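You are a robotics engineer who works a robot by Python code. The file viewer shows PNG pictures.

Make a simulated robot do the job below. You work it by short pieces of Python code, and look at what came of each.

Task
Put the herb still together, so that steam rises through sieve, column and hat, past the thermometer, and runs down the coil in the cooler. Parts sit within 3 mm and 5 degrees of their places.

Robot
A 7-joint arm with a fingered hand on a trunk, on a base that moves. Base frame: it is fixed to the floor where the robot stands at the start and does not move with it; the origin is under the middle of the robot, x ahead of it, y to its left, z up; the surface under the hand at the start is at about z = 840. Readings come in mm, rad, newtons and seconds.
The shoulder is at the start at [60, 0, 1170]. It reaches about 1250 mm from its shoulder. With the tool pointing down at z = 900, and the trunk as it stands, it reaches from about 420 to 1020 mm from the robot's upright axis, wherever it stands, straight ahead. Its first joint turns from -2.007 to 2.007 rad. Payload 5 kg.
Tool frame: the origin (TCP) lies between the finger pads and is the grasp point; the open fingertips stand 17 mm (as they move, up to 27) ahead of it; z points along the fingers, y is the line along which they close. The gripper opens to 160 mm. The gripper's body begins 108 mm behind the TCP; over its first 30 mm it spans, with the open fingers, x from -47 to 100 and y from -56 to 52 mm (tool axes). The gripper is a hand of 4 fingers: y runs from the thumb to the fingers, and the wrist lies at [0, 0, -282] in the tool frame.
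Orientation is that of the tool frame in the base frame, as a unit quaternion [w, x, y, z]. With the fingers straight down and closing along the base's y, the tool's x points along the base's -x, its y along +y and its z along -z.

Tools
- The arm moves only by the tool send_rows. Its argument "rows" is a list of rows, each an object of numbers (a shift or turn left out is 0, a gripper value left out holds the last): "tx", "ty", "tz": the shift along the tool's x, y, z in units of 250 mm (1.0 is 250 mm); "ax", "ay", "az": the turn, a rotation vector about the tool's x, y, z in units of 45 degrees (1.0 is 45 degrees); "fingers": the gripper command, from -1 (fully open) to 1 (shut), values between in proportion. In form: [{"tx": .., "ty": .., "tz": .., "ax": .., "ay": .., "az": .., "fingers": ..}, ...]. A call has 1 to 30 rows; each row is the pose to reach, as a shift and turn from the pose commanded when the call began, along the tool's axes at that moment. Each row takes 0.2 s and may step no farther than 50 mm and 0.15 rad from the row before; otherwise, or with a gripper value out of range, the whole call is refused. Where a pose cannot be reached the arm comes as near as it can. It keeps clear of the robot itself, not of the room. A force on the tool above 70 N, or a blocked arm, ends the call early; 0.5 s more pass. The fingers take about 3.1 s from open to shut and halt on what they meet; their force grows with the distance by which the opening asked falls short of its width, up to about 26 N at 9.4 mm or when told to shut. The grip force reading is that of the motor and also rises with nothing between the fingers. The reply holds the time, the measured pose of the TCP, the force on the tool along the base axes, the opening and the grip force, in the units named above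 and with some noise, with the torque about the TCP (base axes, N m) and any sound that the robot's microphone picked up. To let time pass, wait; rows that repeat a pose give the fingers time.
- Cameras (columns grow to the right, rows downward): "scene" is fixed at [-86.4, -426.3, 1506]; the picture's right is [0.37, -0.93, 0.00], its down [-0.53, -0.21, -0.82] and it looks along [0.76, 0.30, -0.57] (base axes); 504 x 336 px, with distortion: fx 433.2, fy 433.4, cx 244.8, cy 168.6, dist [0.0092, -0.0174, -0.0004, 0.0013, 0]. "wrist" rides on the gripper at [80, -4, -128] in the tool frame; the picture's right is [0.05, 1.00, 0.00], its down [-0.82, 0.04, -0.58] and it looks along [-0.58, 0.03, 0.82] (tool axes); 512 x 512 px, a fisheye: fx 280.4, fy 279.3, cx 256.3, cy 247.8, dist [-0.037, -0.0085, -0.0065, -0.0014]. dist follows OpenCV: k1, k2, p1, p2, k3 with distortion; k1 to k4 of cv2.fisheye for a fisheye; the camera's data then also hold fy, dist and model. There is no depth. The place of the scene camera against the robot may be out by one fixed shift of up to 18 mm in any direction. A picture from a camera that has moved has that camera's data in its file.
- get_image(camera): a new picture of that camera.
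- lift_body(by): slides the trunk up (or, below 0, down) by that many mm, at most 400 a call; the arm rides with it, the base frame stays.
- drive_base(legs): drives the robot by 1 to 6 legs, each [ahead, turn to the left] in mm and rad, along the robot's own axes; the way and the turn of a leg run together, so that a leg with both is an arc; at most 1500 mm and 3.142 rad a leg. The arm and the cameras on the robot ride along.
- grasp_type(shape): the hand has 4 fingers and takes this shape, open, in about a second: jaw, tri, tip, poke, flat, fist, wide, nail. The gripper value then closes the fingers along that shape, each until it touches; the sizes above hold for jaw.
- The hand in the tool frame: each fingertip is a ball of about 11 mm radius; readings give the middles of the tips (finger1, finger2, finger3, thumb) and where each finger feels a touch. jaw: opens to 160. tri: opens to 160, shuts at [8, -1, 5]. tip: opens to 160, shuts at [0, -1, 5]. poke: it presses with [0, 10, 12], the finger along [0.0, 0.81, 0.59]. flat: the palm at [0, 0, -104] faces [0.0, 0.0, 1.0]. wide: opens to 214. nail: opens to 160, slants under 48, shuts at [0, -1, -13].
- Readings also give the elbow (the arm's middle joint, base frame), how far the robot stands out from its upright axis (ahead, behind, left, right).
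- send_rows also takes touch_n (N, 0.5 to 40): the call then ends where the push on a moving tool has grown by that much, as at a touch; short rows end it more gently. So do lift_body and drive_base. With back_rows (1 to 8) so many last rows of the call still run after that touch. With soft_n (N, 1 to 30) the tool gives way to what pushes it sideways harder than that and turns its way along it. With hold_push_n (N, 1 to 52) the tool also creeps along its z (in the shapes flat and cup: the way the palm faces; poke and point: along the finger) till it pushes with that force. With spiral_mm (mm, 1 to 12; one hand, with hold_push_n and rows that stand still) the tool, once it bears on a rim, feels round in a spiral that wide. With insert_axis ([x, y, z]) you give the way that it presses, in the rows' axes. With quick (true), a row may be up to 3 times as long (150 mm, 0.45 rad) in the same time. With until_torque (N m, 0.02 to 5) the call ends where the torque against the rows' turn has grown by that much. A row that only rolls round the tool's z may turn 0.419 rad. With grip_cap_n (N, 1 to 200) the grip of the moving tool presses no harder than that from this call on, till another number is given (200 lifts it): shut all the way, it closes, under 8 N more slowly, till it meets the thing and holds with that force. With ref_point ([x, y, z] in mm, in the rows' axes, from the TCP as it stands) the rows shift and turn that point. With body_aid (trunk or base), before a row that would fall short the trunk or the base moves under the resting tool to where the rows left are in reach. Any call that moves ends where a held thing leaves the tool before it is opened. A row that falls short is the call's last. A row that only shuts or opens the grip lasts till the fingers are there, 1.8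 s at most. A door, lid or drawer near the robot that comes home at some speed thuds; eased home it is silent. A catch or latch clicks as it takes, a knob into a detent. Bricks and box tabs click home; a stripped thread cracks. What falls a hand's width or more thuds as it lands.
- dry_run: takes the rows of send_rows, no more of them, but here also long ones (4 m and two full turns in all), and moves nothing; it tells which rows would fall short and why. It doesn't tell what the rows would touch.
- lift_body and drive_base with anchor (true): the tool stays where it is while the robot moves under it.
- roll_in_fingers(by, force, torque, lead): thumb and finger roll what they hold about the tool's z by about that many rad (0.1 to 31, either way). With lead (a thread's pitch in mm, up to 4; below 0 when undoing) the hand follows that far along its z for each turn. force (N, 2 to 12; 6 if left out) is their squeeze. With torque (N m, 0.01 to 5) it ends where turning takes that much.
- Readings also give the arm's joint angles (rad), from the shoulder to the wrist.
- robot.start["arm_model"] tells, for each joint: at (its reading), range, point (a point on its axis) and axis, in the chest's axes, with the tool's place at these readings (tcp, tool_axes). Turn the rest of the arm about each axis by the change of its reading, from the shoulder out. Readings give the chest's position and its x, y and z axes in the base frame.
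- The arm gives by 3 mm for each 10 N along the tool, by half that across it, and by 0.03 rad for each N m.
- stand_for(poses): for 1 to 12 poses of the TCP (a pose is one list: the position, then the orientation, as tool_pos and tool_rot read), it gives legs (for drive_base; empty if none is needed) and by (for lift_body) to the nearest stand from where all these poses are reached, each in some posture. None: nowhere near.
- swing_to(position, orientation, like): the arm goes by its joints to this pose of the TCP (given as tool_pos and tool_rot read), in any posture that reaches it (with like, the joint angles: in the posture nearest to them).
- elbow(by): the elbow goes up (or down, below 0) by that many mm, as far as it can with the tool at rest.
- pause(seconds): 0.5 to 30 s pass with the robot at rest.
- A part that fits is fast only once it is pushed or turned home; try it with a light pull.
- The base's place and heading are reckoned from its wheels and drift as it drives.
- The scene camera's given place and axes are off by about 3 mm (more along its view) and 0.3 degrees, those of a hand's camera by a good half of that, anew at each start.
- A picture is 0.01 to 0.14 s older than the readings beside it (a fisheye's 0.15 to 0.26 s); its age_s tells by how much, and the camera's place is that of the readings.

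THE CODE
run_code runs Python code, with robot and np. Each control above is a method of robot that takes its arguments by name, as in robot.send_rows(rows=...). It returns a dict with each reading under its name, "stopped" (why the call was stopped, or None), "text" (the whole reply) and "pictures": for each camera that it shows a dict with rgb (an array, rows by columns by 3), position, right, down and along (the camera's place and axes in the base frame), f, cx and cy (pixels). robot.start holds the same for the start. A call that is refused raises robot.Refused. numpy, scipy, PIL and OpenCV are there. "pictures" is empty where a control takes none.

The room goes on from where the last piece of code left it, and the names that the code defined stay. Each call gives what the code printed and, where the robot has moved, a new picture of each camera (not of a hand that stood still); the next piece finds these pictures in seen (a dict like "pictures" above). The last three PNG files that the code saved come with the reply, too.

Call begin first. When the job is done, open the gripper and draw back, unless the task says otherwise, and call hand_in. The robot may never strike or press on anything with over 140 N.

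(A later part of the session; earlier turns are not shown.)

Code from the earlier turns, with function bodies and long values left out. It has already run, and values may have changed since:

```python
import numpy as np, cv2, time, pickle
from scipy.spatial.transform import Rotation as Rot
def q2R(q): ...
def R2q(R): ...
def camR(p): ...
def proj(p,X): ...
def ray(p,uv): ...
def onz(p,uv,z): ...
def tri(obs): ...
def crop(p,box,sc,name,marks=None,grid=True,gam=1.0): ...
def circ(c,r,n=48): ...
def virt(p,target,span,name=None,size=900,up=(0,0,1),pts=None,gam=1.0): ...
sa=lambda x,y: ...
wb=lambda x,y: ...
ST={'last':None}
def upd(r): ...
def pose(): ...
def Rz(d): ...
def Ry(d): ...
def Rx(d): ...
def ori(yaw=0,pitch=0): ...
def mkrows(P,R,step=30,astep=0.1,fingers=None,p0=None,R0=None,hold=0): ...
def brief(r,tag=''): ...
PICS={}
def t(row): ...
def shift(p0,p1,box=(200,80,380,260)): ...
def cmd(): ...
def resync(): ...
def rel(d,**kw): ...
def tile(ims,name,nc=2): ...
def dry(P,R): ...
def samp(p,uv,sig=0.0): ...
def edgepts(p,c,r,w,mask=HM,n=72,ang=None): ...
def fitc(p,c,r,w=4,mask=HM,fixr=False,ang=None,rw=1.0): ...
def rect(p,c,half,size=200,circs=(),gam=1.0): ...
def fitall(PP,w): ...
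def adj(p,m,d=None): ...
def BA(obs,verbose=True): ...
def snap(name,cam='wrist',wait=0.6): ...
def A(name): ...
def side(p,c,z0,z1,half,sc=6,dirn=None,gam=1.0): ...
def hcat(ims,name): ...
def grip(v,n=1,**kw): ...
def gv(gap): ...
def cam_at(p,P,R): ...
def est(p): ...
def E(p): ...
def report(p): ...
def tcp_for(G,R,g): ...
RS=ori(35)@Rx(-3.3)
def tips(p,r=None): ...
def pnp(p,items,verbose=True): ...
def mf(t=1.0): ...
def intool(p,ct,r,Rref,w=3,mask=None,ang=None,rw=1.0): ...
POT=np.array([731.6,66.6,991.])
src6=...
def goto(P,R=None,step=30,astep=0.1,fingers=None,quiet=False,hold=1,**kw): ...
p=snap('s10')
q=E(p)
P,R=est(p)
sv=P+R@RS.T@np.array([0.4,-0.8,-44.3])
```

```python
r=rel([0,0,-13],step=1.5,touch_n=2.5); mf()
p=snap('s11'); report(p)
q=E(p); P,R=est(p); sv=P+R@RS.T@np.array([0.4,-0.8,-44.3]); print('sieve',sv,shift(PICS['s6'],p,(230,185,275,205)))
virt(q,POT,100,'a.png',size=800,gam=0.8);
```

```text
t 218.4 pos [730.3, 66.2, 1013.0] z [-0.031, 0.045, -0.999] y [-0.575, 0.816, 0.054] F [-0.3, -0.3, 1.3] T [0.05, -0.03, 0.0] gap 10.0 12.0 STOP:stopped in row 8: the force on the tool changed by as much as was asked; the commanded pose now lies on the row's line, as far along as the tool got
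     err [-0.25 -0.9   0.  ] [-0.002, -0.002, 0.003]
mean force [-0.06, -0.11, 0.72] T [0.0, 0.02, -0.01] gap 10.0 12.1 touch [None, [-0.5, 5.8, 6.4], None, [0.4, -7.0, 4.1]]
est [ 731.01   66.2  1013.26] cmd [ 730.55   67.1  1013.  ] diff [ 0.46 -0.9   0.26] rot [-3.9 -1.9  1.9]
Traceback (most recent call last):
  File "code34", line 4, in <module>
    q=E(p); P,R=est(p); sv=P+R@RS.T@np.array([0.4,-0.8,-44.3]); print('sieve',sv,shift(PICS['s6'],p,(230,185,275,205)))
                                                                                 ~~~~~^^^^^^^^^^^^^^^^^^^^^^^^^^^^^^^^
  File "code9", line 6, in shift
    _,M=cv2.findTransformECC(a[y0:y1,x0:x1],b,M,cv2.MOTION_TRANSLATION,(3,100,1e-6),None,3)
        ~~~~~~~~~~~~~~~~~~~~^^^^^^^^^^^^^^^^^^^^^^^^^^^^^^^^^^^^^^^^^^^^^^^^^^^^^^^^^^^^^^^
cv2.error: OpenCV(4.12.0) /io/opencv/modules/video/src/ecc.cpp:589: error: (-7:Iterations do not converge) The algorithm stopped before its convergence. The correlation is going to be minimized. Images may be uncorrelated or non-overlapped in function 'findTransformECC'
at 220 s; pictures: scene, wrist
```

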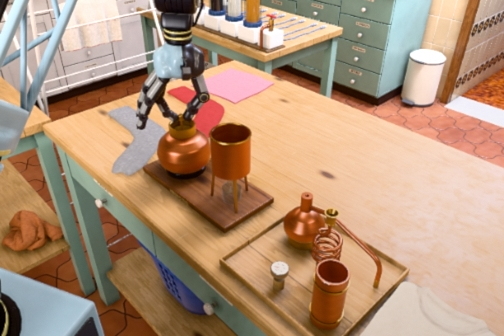

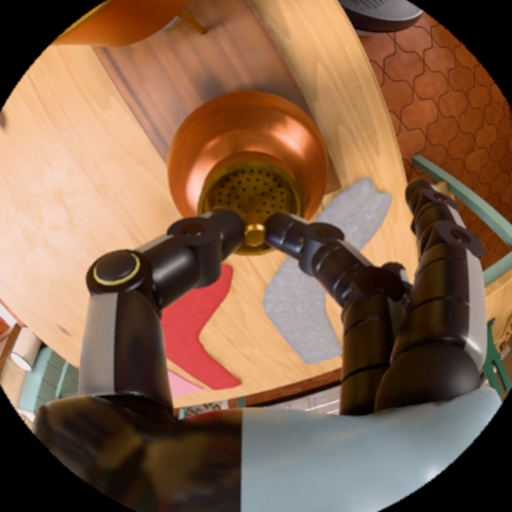

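```python
r=grip(gv(22),3); brief(r)
r=grip(gv(40),2); brief(r)
rel([0,0,40],step=10)
goto([731,67,1110],ori(35),quiet=True)
goto([790,108,1085],ori(35)); p=snap('s12')
q=E(p)
tile([rect(q,[731.3,66.4,971],40,600,[([731.3,66.4,971],27.3)],gam=0.7),rect(q,POT,40,600,[(POT,33)],gam=0.7)],'a.png')
```

```text
t 221.8 pos [730.3, 66.3, 1012.8] z [-0.031, 0.045, -0.999] y [-0.575, 0.816, 0.054] F [0.2, 0.4, 1.2] T [-0.03, 0.0, 0.0] gap 22.8 0.1 
 t 222.8 pos [730.3, 66.3, 1012.8] z [-0.031, 0.045, -0.999] y [-0.575, 0.816, 0.054] F [-0.2, 0.6, 0.0] T [0.02, -0.02, 0.01] gap 40.0 0.1 
 t 224.2 pos [730.2, 67.2, 1054.0] z [-0.031, 0.045, -0.999] y [-0.575, 0.816, 0.054] F [0.2, 0.4, -0.4] T [0.01, 0.01, 0.0] gap 39.9 0.0 
     err [-0.35  0.1   1.  ] [-0.002, -0.002, 0.003]
 t 226.4 pos [789.2, 106.4, 1084.0] z [-0.001, 0.002, -1.0] y [-0.574, 0.819, 0.002] F [0.1, -0.2, 0.2] T [0.04, -0.05, -0.01] gap 39.9 0.0 
     err [-0.8 -1.6 -1. ] [0.002, 0.001, 0.001]
at 227 s; pictures: scene, wrist, a.png
```

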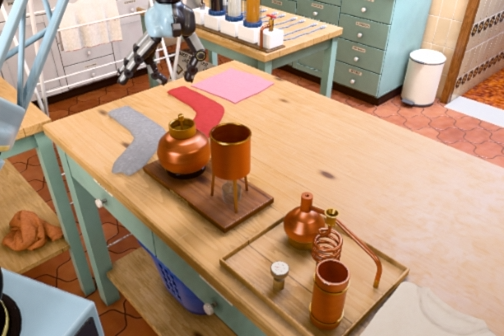

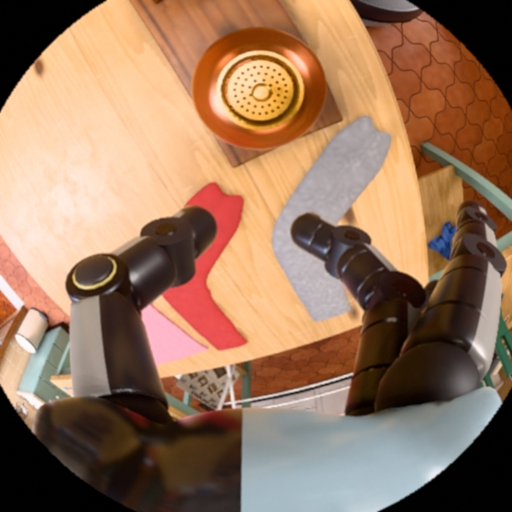

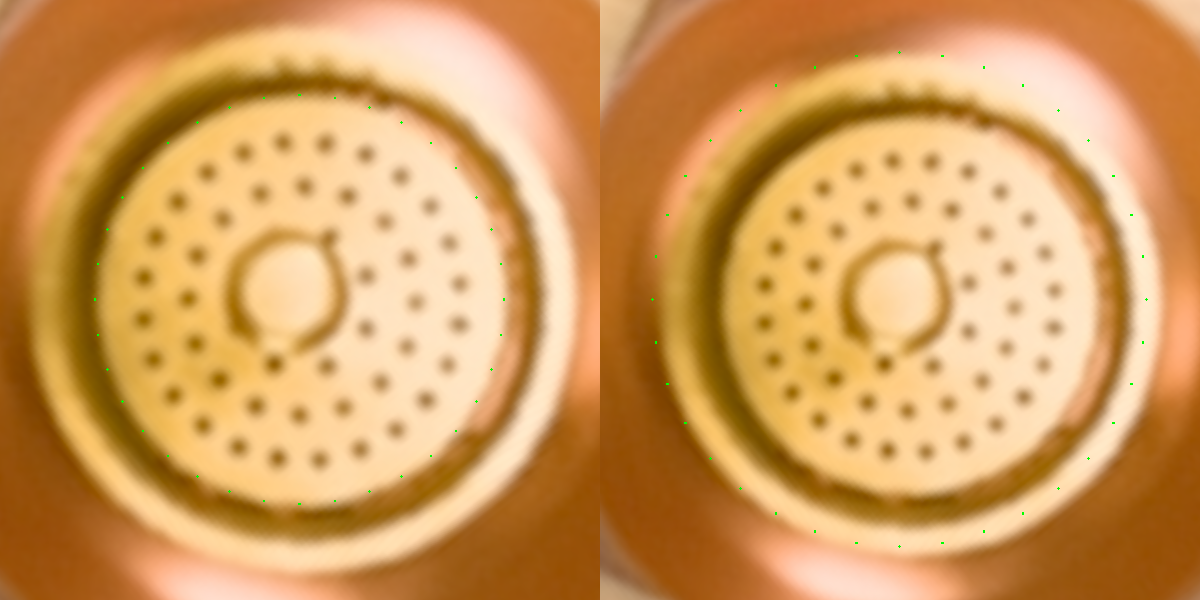

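```python
goto([760,80,1130],ori(15),quiet=True)
goto([424,-376,1130],ori(15),step=35)
upd(robot.grasp_type(shape='jaw'))
RC=ori(15)@Rx(-1.7); gC=[0,-1.0,5]
COL=np.array([424.2,-375.8,967.]); GC=np.array([424.2,-375.8,926.])
grip(gv(88),2)
goto(tcp_for(GC+[0,0,75],RC,gC),RC,step=20)
p=snap('k1'); report(p); print(ST['last']['fingertips'])
q=E(p); f=fitc(q,COL,24.7,w=3,mask=None); print(f)
rect(q,COL,36,700,[(COL,24.7),(COL,27.6)]).save('a.png')
```

```text
t 232.4 pos [425.3, -377.3, 1129.5] z [-0.0, 0.002, -1.0] y [-0.264, 0.965, 0.002] F [0.0, -0.2, 0.2] T [-0.02, -0.02, -0.03] gap 40.0 0.1 
     err [ 1.3 -1.3 -0.5] [0.002, 0.0, 0.005]
 t 237.7 pos [426.9, -375.9, 1007.8] z [-0.014, 0.028, -0.999] y [-0.262, 0.965, 0.031] F [-0.3, -0.2, 0.1] T [-0.01, 0.0, -0.01] gap 88.0 0.1 
     err [ 2.92 -0.92  1.77] [-0.0, 0.006, 0.003]
est [ 427.62 -375.61 1007.14] cmd [ 423.98 -374.98 1006.03] diff [ 3.65 -0.64  1.11] rot [-2.5  2.9  2.6]
[[30.2, 54.1, 5.9], [0.0, 54.0, 6.7], [-29.9, 53.3, 7.8], [-0.1, -56.9, 4.0]]
(array([ 423.89, -377.09,  967.  ]), np.float64(24.6875), np.float64(0.8429455392337504), np.float64(1.0))
at 238 s; pictures: scene, wrist, a.png
```

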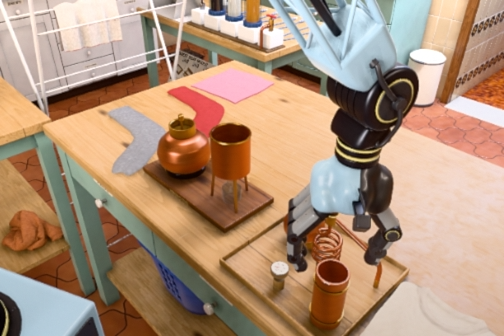

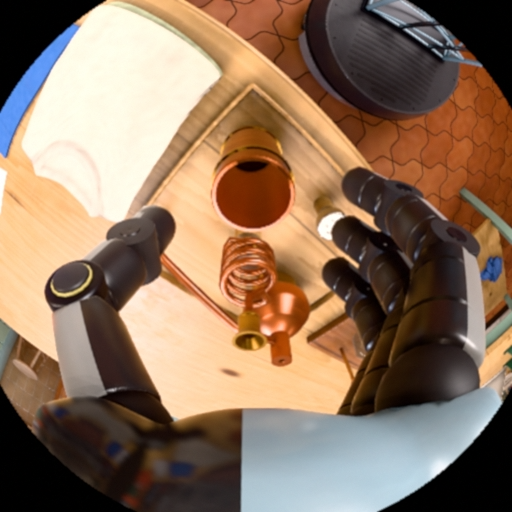

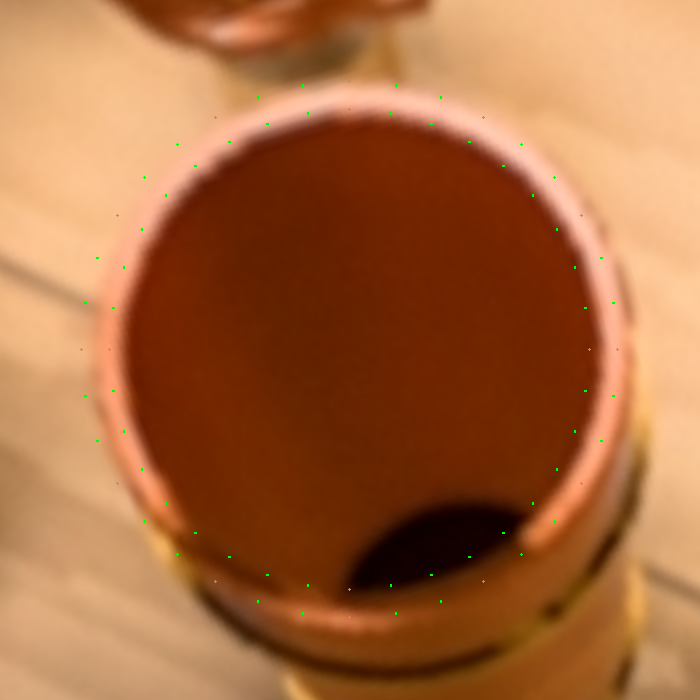

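```python
rel([-3.5,-0.8,0])
rel([0,0,-76],step=8,touch_n=4)
p=snap('k2'); report(p)
q=E(p); f=fitc(q,COL,24.7,w=3,mask=None); print(f)
P,R=est(p); print('grasp pt',P+R@gC)
hcat([rect(q,COL,36,600,[(COL,24.7),(COL,27.6)]),rect(q,[424,-376,846],40,600,[([424,-376,846],27.6)])],'a.png')
```

```text
t 239.0 pos [422.4, -376.5, 1007.0] z [-0.012, 0.029, -1.0] y [-0.262, 0.965, 0.031] F [0.6, 0.2, 0.9] T [0.02, 0.03, -0.01] gap 88.0 0.1 
     err [ 1.92 -0.72  0.97] [0.0, 0.004, 0.003]
 t 242.4 pos [419.1, -378.1, 931.3] z [-0.014, 0.028, -0.999] y [-0.262, 0.965, 0.031] F [1.0, 0.7, -1.0] T [0.01, 0.0, -0.01] gap 88.0 0.1 
     err [-1.38 -2.32  1.27] [-0.0, 0.006, 0.003]
est [ 420.35 -377.21  931.85] cmd [ 420.48 -375.78  930.03] diff [-0.13 -1.43  1.83] rot [-2.2  2.5  2.2]
(array([ 423.81, -376.78,  967.  ]), np.float64(24.9875), np.float64(0.7593879349292999), np.float64(1.0))
grasp pt [ 420.56 -378.04  926.83]
at 243 s; pictures: scene, wrist, a.png
```

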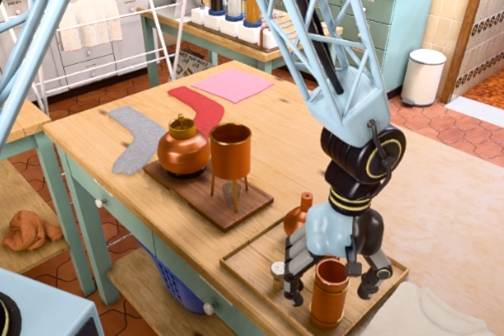

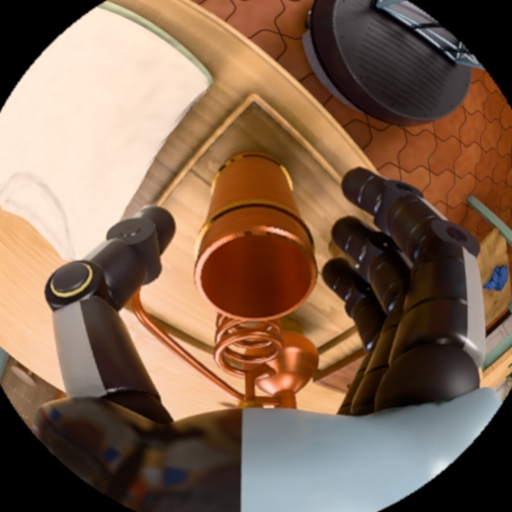

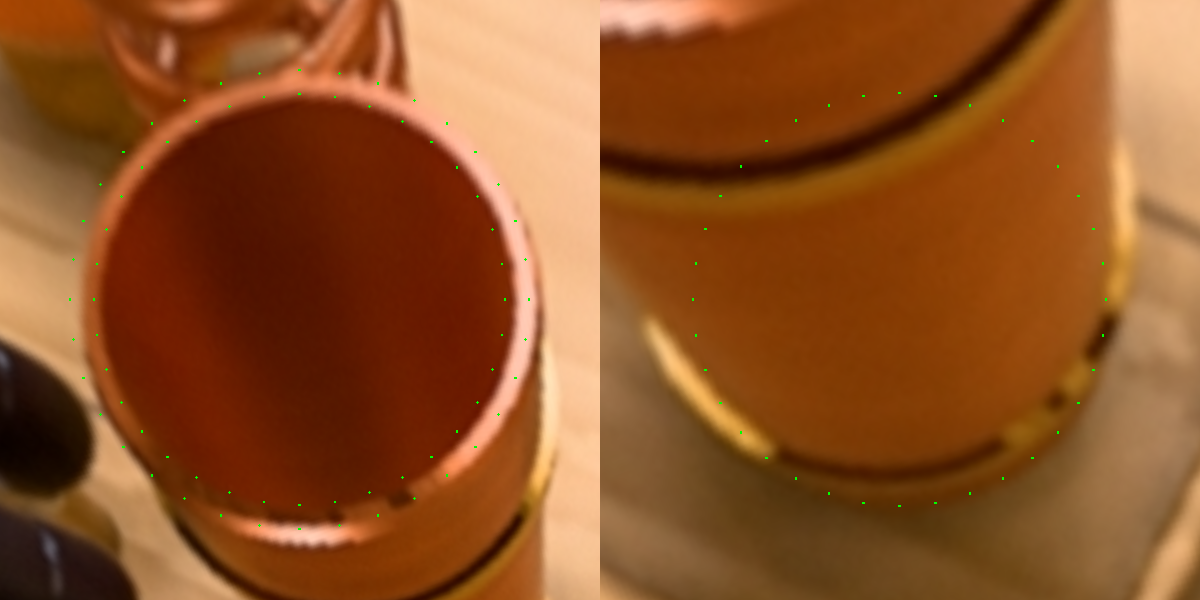

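```python
def servo(c,r,g,zg=None,tol=0.6,n=5,name='tmp',gain=0.85,**kw):
    for i in range(n):
        p=snap(name); q=E(p); f=fitc(q,c,r,w=3,mask=None,**kw); P,R=est(p); G=P+R@np.array(g)
        d=f[0]-G; d[2]=0 if zg is None else zg-G[2]
        print(i,'fit',f[0],round(f[1],2),round(f[2],2),'pt',G,'d',d)
        if np.linalg.norm(d[:2])<tol and abs(d[2])<1.5: break
        if i<n-1: rel(d*gain,quiet=True,step=3)
    return p
p=servo(COL,24.8,gC,name='k3')
```

```text
0 fit [ 423.79 -376.75  967.  ] 25.02 0.75 pt [ 420.56 -378.04  926.83] d [3.23 1.29 0.  ]
1 fit [ 424.61 -376.65  967.  ] 24.9 0.73 pt [ 424.25 -375.86  926.19] d [ 0.37 -0.79  0.  ]
2 fit [ 423.81 -376.32  967.  ] 24.9 0.76 pt [ 423.03 -377.02  925.88] d [0.79 0.69 0.  ]
3 fit [ 424.02 -376.06  967.  ] 25.0 0.72 pt [ 424.06 -376.59  925.94] d [-0.03  0.53  0.  ]
at 247 s; pictures: scene, wrist
```

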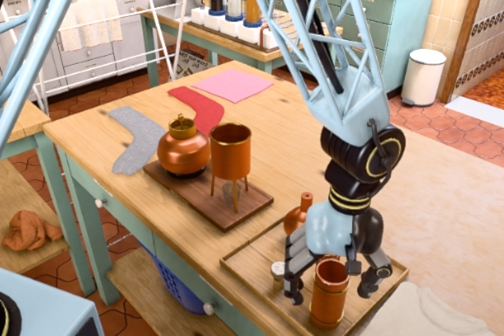

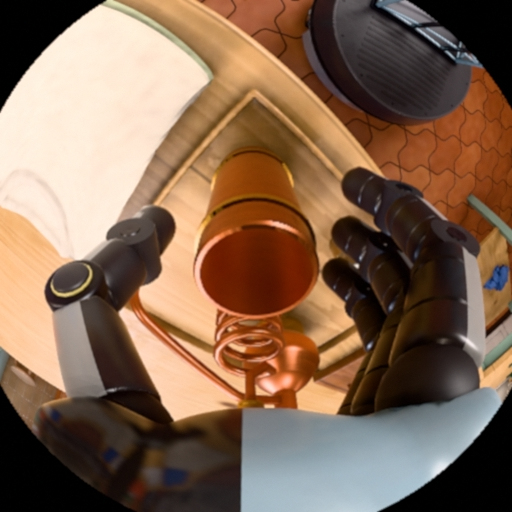

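```python
r=grip(gv(62),2); brief(r)
r=grip(1,5,grip_cap_n=20); print(r['text'])
p=snap('k4'); q=E(p); print(fitc(q,COL,24.8,w=3,mask=None)); P,R=est(p); print(P+R@gC)
hcat([rect(q,COL,36,600,[(COL,24.7),(COL,27.6)]),rect(q,[424,-376,846],40,600,[([424,-376,846],27.6)])],'a.png')
```

```text
t 248.6 pos [423.5, -375.8, 930.6] z [-0.014, 0.028, -0.999] y [-0.262, 0.965, 0.031] F [-0.7, 0.8, -0.3] T [0.04, -0.01, -0.01] gap 61.7 0.2 
time_s: 250.7
tool_pos: [423.6, -375.7, 930.7]
tool_rot: [-0.005, -0.132, 0.991, 0.015]
ft_force: [-0.6, 0.2, -0.3]
mean force: [-0.1, 0.36, 0.29]
torque: [0.0, -0.01, 0.0]
finger_gap: 40.8
finger_force: 0.1
shape: jaw
fingertips: [[29.7, 16.0, 6.8], [0.1, 36.9, 7.1], [-29.9, 20.1, 5.9], [0.1, -41.1, 3.8]]
touch: [[21.4, 12.0, 6.7], -, [-22.8, 13.8, 6.1], [-0.7, -30.0, 5.0]]
joint angles: [0.944, 0.485, 0.161, 2.152, -0.124, 0.543, -2.529]
elbow: [222.6, -216.0, 1592.5]
joints allow a turn about the tool's z of: [6.283, -1.396]
trunk travel left (down, up): [-525.0, 465.0]
robot x, y, heading: [1.8, 1.0, 0.002]
stands out: [496.0, 310.0, 350.0, 467.0]
chest position: [0.4, 0.1, 1170.0]
chest axes: [[1.0, 0.0, 0.0], [0.0, 1.0, 0.0001], [0.0, -0.0001, 1.0]]
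(array([ 426.18, -379.28,  967.  ]), np.float64(25.8125), np.float64(0.6658672752167953), np.float64(1.0))
[ 424.3  -378.22  925.57]
at 251 s; pictures: scene, wrist, a.png
```

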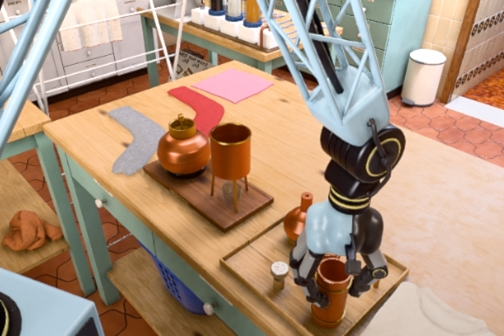

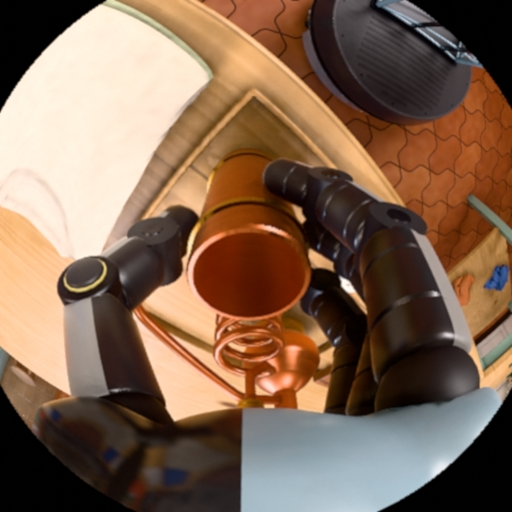

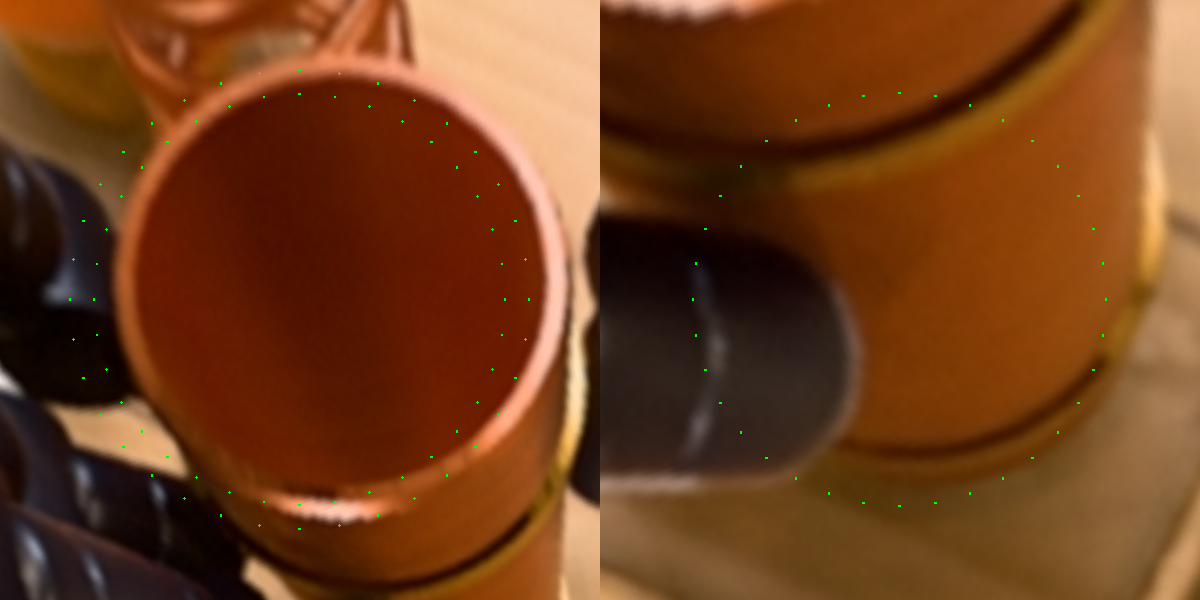

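```python
r=grip(1,8); print(r['text'])
p=snap('k5'); q=E(p); f=fitc(q,[426,-380,967],24.8,w=3,mask=None); print(f); P,R=est(p); print(P+R@gC)
hcat([rect(q,COL,36,600,[(f[0],24.7),(f[0],27.6)]),rect(q,[424,-376,846],40,600,[([f[0][0],f[0][1],846],27.6)])],'a.png')
```

```text
time_s: 253.1
tool_pos: [423.3, -377.6, 931.0]
tool_rot: [-0.004, -0.132, 0.991, 0.016]
ft_force: [-0.7, -0.3, -0.1]
mean force: [-0.26, -0.31, 0.06]
torque: [0.05, 0.02, 0.03]
finger_gap: 39.0
finger_force: 14.2
shape: jaw
fingertips: [[30.1, 12.7, 6.6], [0.1, 34.8, 5.3], [-29.9, 20.1, 5.9], [0.0, -40.0, 3.9]]
touch: [[23.3, 8.9, 7.1], [-0.2, 24.5, 6.6], [-23.7, 14.2, 7.0], [-0.8, -30.2, 4.8]]
joint angles: [0.944, 0.485, 0.161, 2.15, -0.124, 0.543, -2.529]
elbow: [222.6, -216.0, 1592.5]
joints allow a turn about the tool's z of: [6.283, -1.396]
trunk travel left (down, up): [-525.0, 465.0]
robot x, y, heading: [1.8, 1.0, 0.002]
stands out: [497.0, 310.0, 350.0, 467.0]
chest position: [0.5, 0.1, 1170.0]
chest axes: [[1.0, 0.0, -0.0001], [0.0, 1.0, 0.0001], [0.0001, -0.0001, 1.0]]
(array([ 427.11, -378.86,  967.  ]), np.float64(24.8625), np.float64(0.7183751382741751), np.float64(1.0))
[ 424.1  -378.21  925.81]
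at 254 s; pictures: scene, wrist, a.png
```

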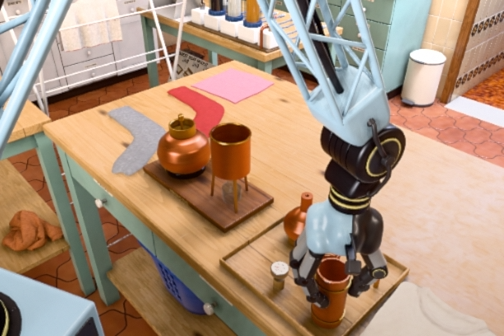

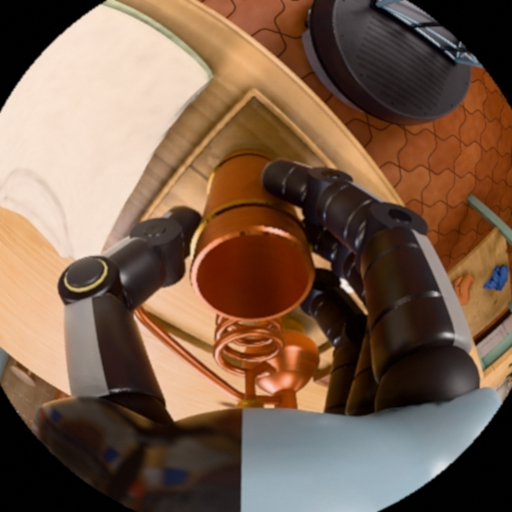

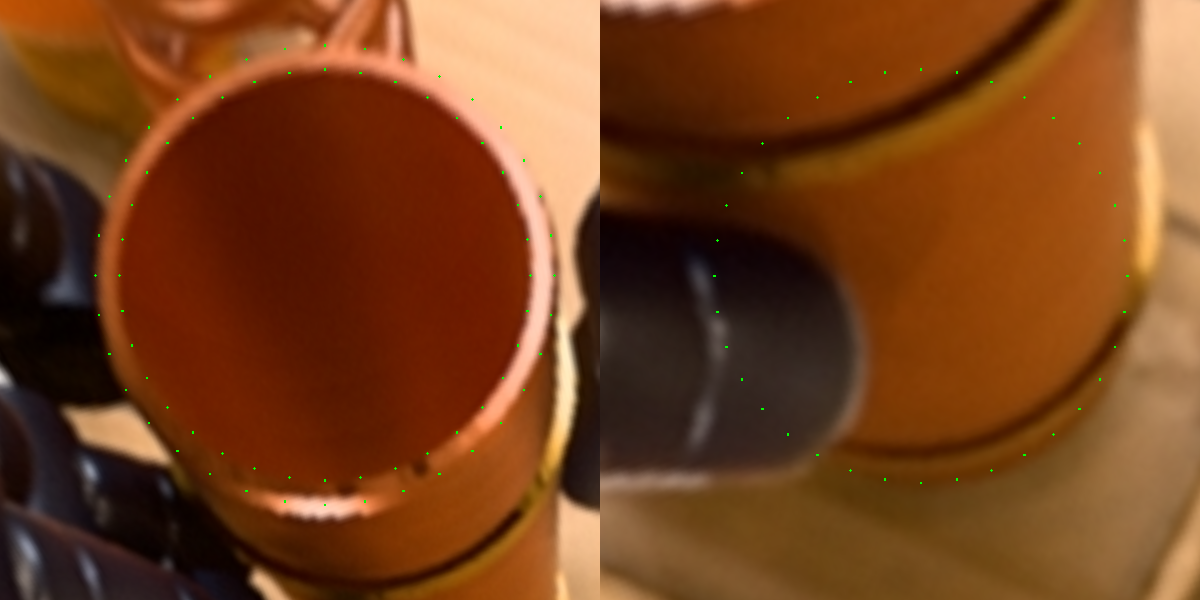

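```python
r=grip(1,5); brief(r)
rel([0,0,20],step=5); mf()
rel([0,0,200],step=25); mf()
p=snap('k6')
for k in ['k5','k6']:
    print(k,intool(PICS[k],[3,-1.5,36.3],24.8,RC))
def showcol(p,c,name):
    q=cam_at(p,np.zeros(3),RC); c=np.array(c)
    pts=np.vstack([circ(c,27.6),circ(c,24.7),circ(c-[0,0,19],30.5),circ(c-[0,0,101],30.5),circ(c-[0,0,120.5],27.6)])
    return virt(q,c-[0,0,50],110,name,size=800,pts=pts)['im']
c5=intool(PICS['k5'],[3,-1.5,36.3],24.8,RC)[0]; c6=intool(PICS['k6'],[3,-1.5,36.3],24.8,RC)[0]
hcat([showcol(PICS['k5'],c5,None),showcol(p,c6,None)],'a.png')
```

```text
t 254.8 pos [423.3, -377.5, 931.1] z [-0.012, 0.031, -0.999] y [-0.262, 0.965, 0.033] F [-0.8, 0.9, 0.7] T [0.07, -0.01, -0.01] gap 38.8 14.3 
 t 256.2 pos [423.6, -377.2, 950.6] z [-0.014, 0.026, -1.0] y [-0.263, 0.964, 0.029] F [-0.5, 0.5, -1.7] T [0.0, 0.01, -0.02] gap 38.6 19.9 
     err [-0.6  -2.44  0.57] [-0.002, 0.006, 0.005]
mean force [0.06, -0.22, -2.14] T [0.0, 0.04, -0.02] gap 38.6 19.9 touch [[23.7, 8.9, 6.3], [-0.1, 25.2, 4.9], [-23.8, 13.7, 6.2], [-1.4, -30.3, 4.0]]
 t 259.3 pos [425.3, -374.3, 1149.7] z [-0.014, 0.026, -1.0] y [-0.263, 0.964, 0.029] F [-0.2, -1.1, -1.2] T [0.03, 0.01, -0.02] gap 38.1 20.1 
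     err [ 1.1   0.46 -0.33] [-0.002, 0.006, 0.005]
mean force [-0.15, -0.11, -1.78] T [0.0, 0.01, -0.03] gap 38.1 19.9 touch [[22.7, 9.3, 6.4], [-0.4, 24.4, 6.1], [-24.5, 13.9, 5.6], [-0.9, -30.3, 4.1]]
k5 (array([ 2.98, -1.62, 36.3 ]), np.float64(24.925), np.float64(0.7199352114687596), np.float64(1.0))
k6 (array([ 2.31, -1.49, 36.3 ]), np.float64(24.975), np.float64(0.7193699778612683), np.float64(1.0))
at 261 s; pictures: scene, wrist, a.png
```

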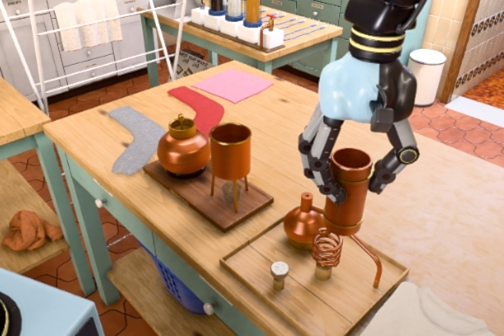

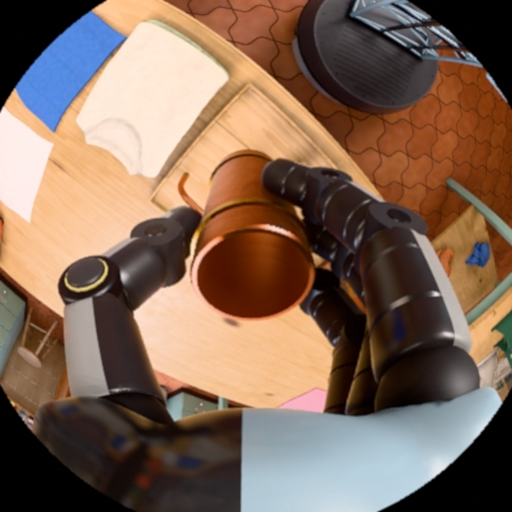

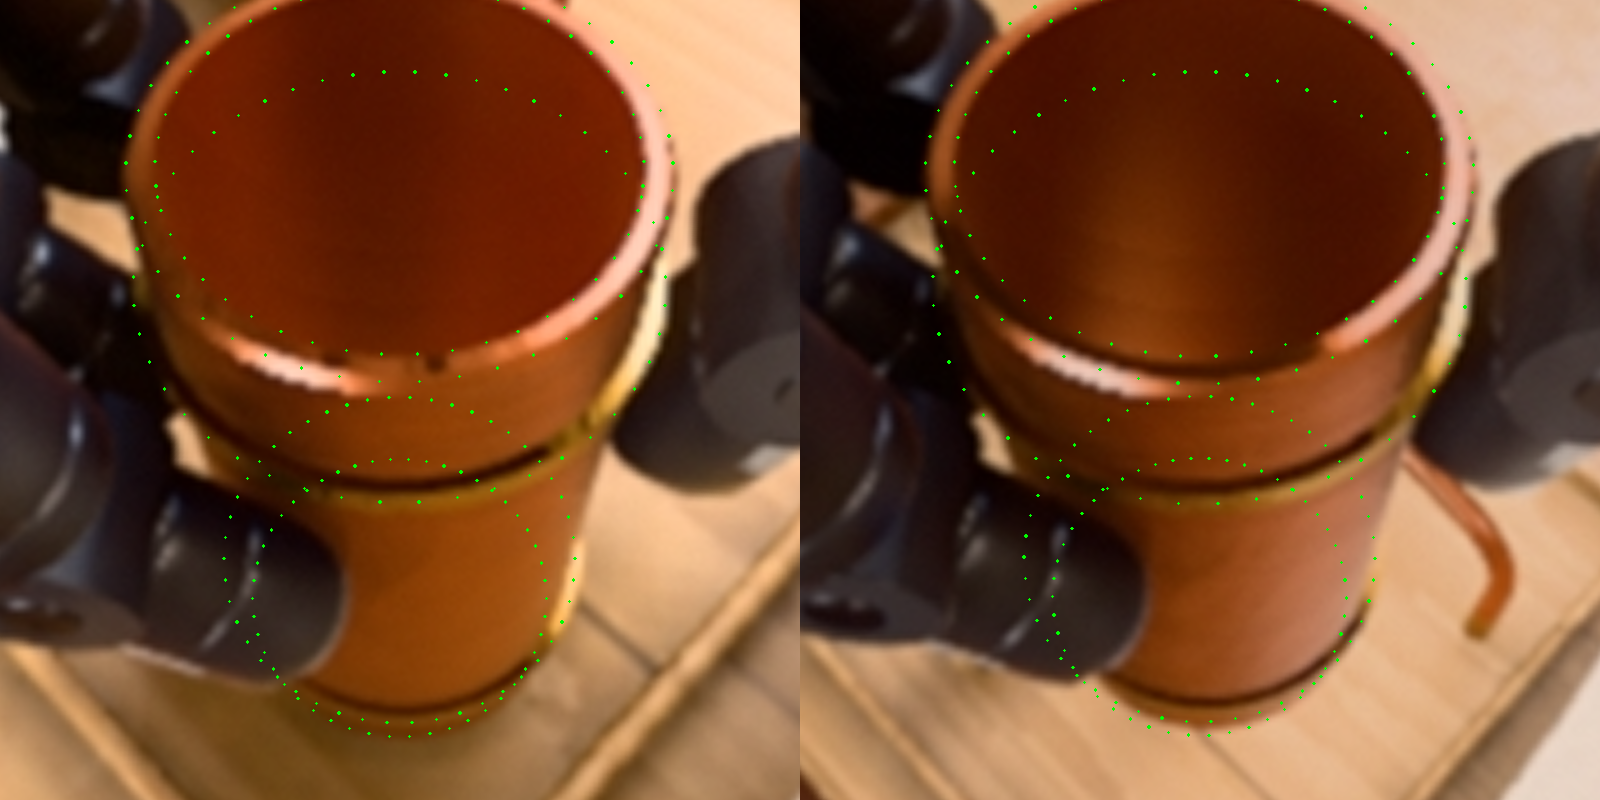

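```python
cB=RC.T@np.array([2.7,-1.3,-84.3])   # column bottom centre in the tool frame
POT=np.array([731.2,65.8,990.5])
rel([0,0,35],quiet=True)
goto(tcp_for([POT[0],POT[1],1100],RC,cB),RC,step=25)
goto(tcp_for([POT[0],POT[1],1030],RC,cB),RC,step=15)
p=snap('k7'); report(p); P,R=est(p); print('col bottom',P+R@cB)
q=E(p)
hcat([rect(q,POT,45,700,[(POT,33),(POT,29.3)]),virt(q,POT,110,size=700)['im']],'a.png')
```

```text
t 266.8 pos [730.5, 64.5, 1185.2] z [-0.008, 0.027, -1.0] y [-0.26, 0.965, 0.028] F [-0.1, -0.3, -2.2] T [0.0, -0.03, -0.01] gap 38.1 19.7 
     err [ 2.  -2.6  0.9] [-0.001, -0.0, 0.001]
 t 268.2 pos [729.4, 67.7, 1113.9] z [-0.006, 0.029, -1.0] y [-0.26, 0.965, 0.03] F [-0.1, 0.5, -1.9] T [-0.01, -0.02, -0.01] gap 38.1 20.0 
     err [ 0.9  0.6 -0.4] [0.001, -0.002, 0.001]
est [ 728.52   67.8  1114.01] cmd [ 728.5   67.1 1114.3] diff [ 0.02  0.7  -0.29] rot [-2.1 -1.7  2.4]
col bottom [ 731.36   66.33 1029.72]
at 269 s; pictures: scene, wrist, a.png
```

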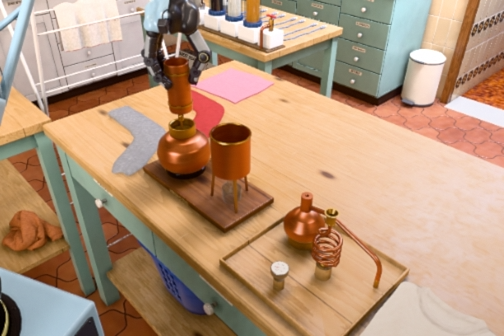

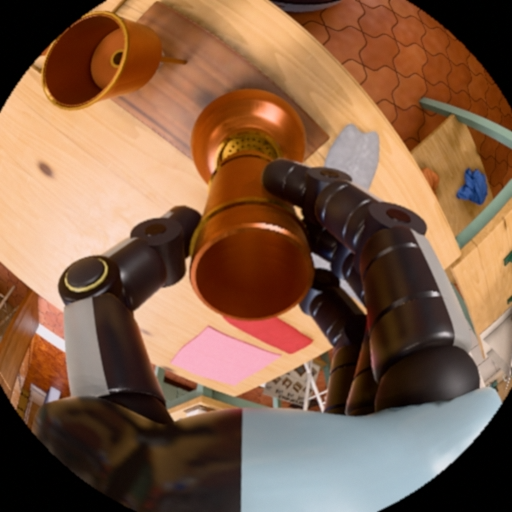

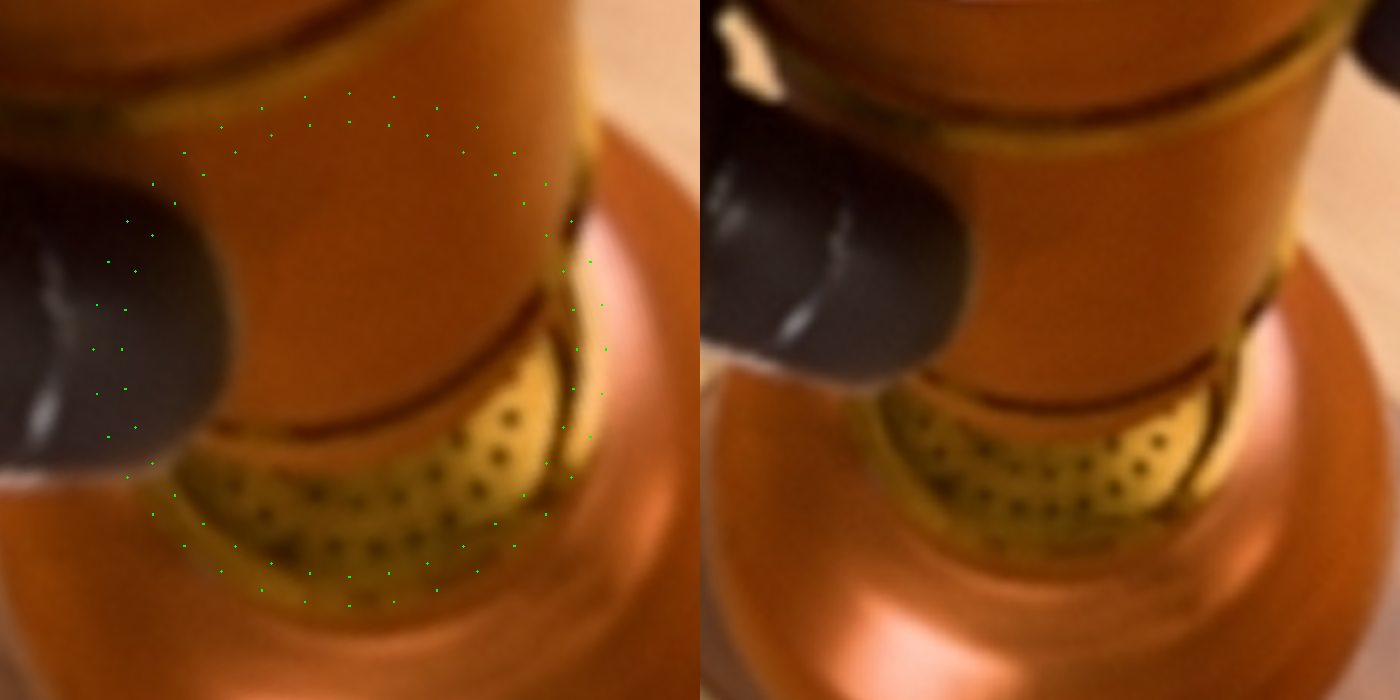

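```python
rel([-0.7,-0.2,-34],step=6,touch_n=3)
p=snap('k8'); report(p); P,R=est(p); print('col bottom',P+R@cB)
q=E(p)
hcat([rect(q,POT,45,700,[(POT,33),(POT,29.3)]),rect(q,[POT[0],POT[1],915],80,700,[([POT[0],POT[1],915],67)])],'a.png')
for k in ['s8','s9','s10','s11','k7','k8']:
    f=fitc(E(k),[POT[0],POT[1],915],67,w=3,mask=None,ang=(120,290),rw=1.5); print(k,f)
```

```text
t 270.6 pos [726.6, 65.3, 1080.6] z [-0.006, 0.029, -1.0] y [-0.26, 0.965, 0.03] F [0.1, 0.3, -2.1] T [-0.02, 0.03, 0.02] gap 38.1 20.1 
     err [-1.2 -1.6  0.3] [0.001, -0.002, 0.001]
est [ 726.34   66.15 1080.35] cmd [ 727.8   66.9 1080.3] diff [-1.46 -0.75  0.05] rot [-0.5 -1.9  2.1]
col bottom [729.2   64.81 996.05]
s8 (array([728.79,  65.17, 915.  ]), np.float64(68.95), np.float64(0.7726163636548625), np.float64(1.0))
s9 (array([729.8 ,  65.62, 915.  ]), np.float64(68.95), np.float64(0.7747799469869072), np.float64(1.0))
s10 (array([729.9 ,  65.27, 915.  ]), np.float64(68.95), np.float64(0.7675815052319208), np.float64(1.0))
s11 (array([729.71,  64.5 , 915.  ]), np.float64(68.95), np.float64(0.780896196714382), np.float64(1.0))
k7 (array([729.36,  65.97, 915.  ]), np.float64(68.95), np.float64(0.8862780523949227), np.float64(1.0))
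k8 (array([729.74,  65.88, 915.  ]), np.float64(68.95), np.float64(0.9082253797759924), np.float64(1.0))
at 271 s; pictures: scene, wrist, a.png
```

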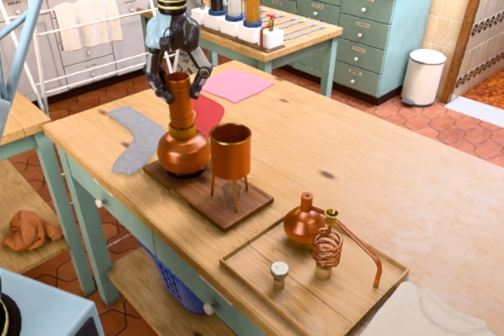

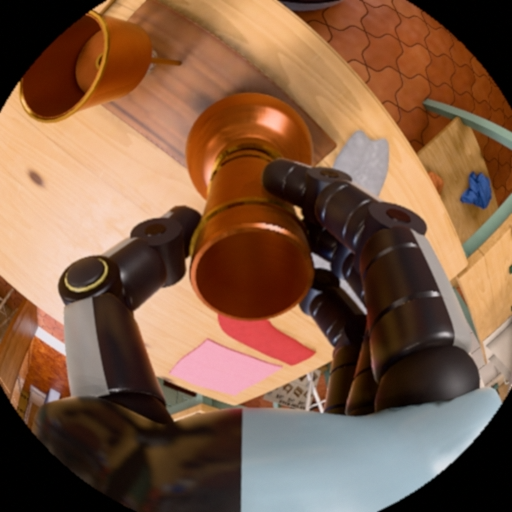

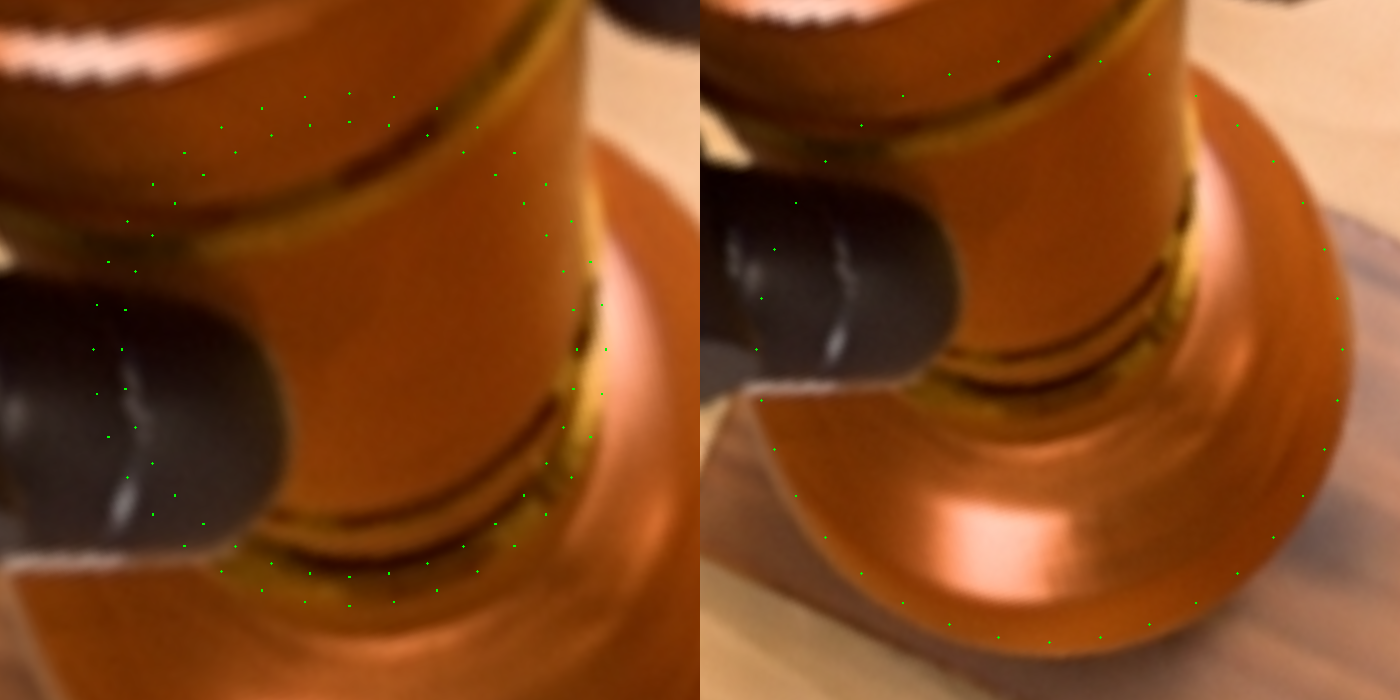

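```python
rel([1.3,1.0,0]); p=snap('k9'); P,R=est(p); print('col bottom',P+R@cB, fitc(E(p),[POT[0],POT[1],915],69,w=3,mask=None,ang=(120,290),fixr=True))
r=rel([0,0,-14],step=2,touch_n=3); mf()
p=snap('k10'); P,R=est(p); print('col bottom',P+R@cB, fitc(E(p),[POT[0],POT[1],915],69,w=3,mask=None,ang=(120,290),fixr=True))
virt(E(p),POT,110,'a.png',size=800);
```

```text
t 271.9 pos [727.4, 66.7, 1080.8] z [-0.006, 0.029, -1.0] y [-0.26, 0.965, 0.03] F [0.6, 0.5, -2.6] T [-0.01, -0.02, 0.01] gap 38.1 20.2 
     err [-1.7 -1.2  0.5] [0.001, -0.002, 0.001]
col bottom [731.05  65.75 996.59] (array([729.53,  66.06, 915.  ]), np.float64(69.0), np.float64(0.8981085638529807), np.float64(1.0))
 t 274.1 pos [728.6, 68.6, 1074.8] z [-0.008, 0.029, -1.0] y [-0.26, 0.965, 0.03] F [-0.2, -0.2, -1.2] T [0.0, 0.05, 0.02] gap 37.7 20.0 STOP:stopped in row 5: the force on the tool changed by as much as was asked; the commanded pose now lies on the row's line, as far along as the tool got
     err [-0.5  0.7  0. ] [0.001, 0.0, 0.001]
mean force [-0.37, -0.07, -1.76] T [0.02, 0.04, -0.02] gap 37.8 19.8 touch [[22.9, 7.8, 7.7], [0.3, 24.6, 4.9], [-23.8, 15.0, 6.5], [-1.7, -29.3, 2.7]]
col bottom [732.01  67.25 990.33] (array([729.35,  66.59, 915.  ]), np.float64(69.0), np.float64(0.8931474124152758), np.float64(1.0))
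at 276 s; pictures: scene, wrist, a.png
```

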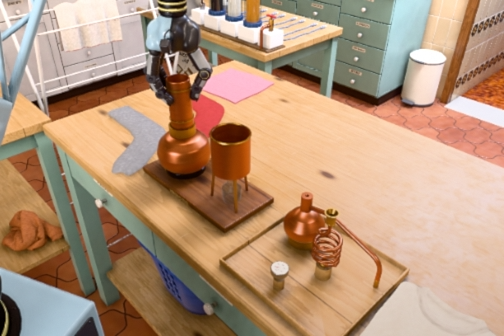

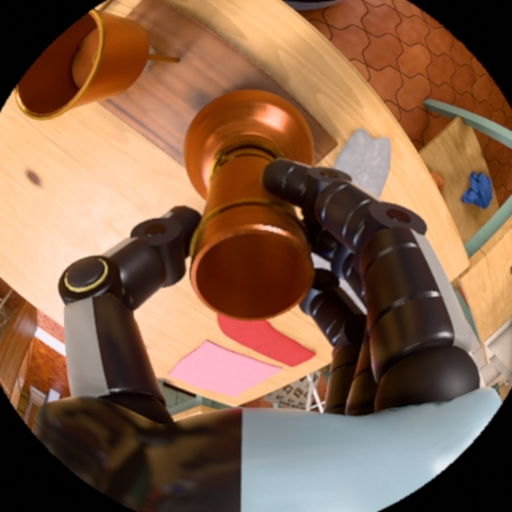

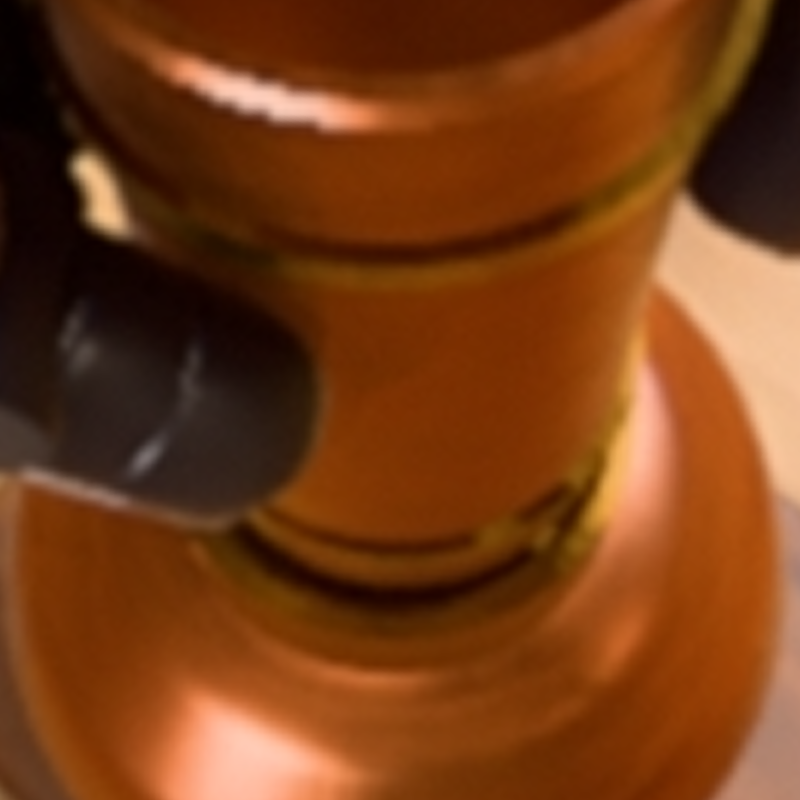

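```python
rel([-1.3,-0.5,0.5])
r=rel([0,0,-12],step=2,touch_n=3); mf()
p=snap('k11'); P,R=est(p); print('col bottom',P+R@cB, fitc(E(p),[POT[0],POT[1],915],69,w=3,mask=None,ang=(120,290),fixr=True))
virt(E(p),POT,110,'a.png',size=800);
```

```text
t 276.1 pos [729.0, 67.8, 1073.3] z [-0.006, 0.029, -1.0] y [-0.26, 0.965, 0.03] F [-0.3, -0.1, -1.9] T [-0.03, 0.02, 0.02] gap 37.8 20.3 
     err [ 1.2  0.4 -2. ] [0.001, -0.002, 0.001]
 t 277.9 pos [727.0, 68.2, 1062.3] z [-0.006, 0.029, -1.0] y [-0.26, 0.965, 0.03] F [-0.9, 1.1, -2.5] T [-0.03, 0.02, 0.01] gap 37.8 20.2 
     err [-0.8  0.8 -1. ] [0.001, -0.002, 0.001]
mean force [-0.01, 0.06, -2.04] T [-0.01, 0.01, 0.01] gap 37.8 20.2 touch [[23.0, 8.1, 7.1], [0.3, 24.4, 5.7], [-24.0, 14.2, 6.3], [-0.5, -30.2, 4.2]]
col bottom [730.4   66.64 978.5 ] (array([730.24,  66.24, 915.  ]), np.float64(69.0), np.float64(0.8981016956418755), np.float64(1.0))
at 280 s; pictures: scene, wrist, a.png
```

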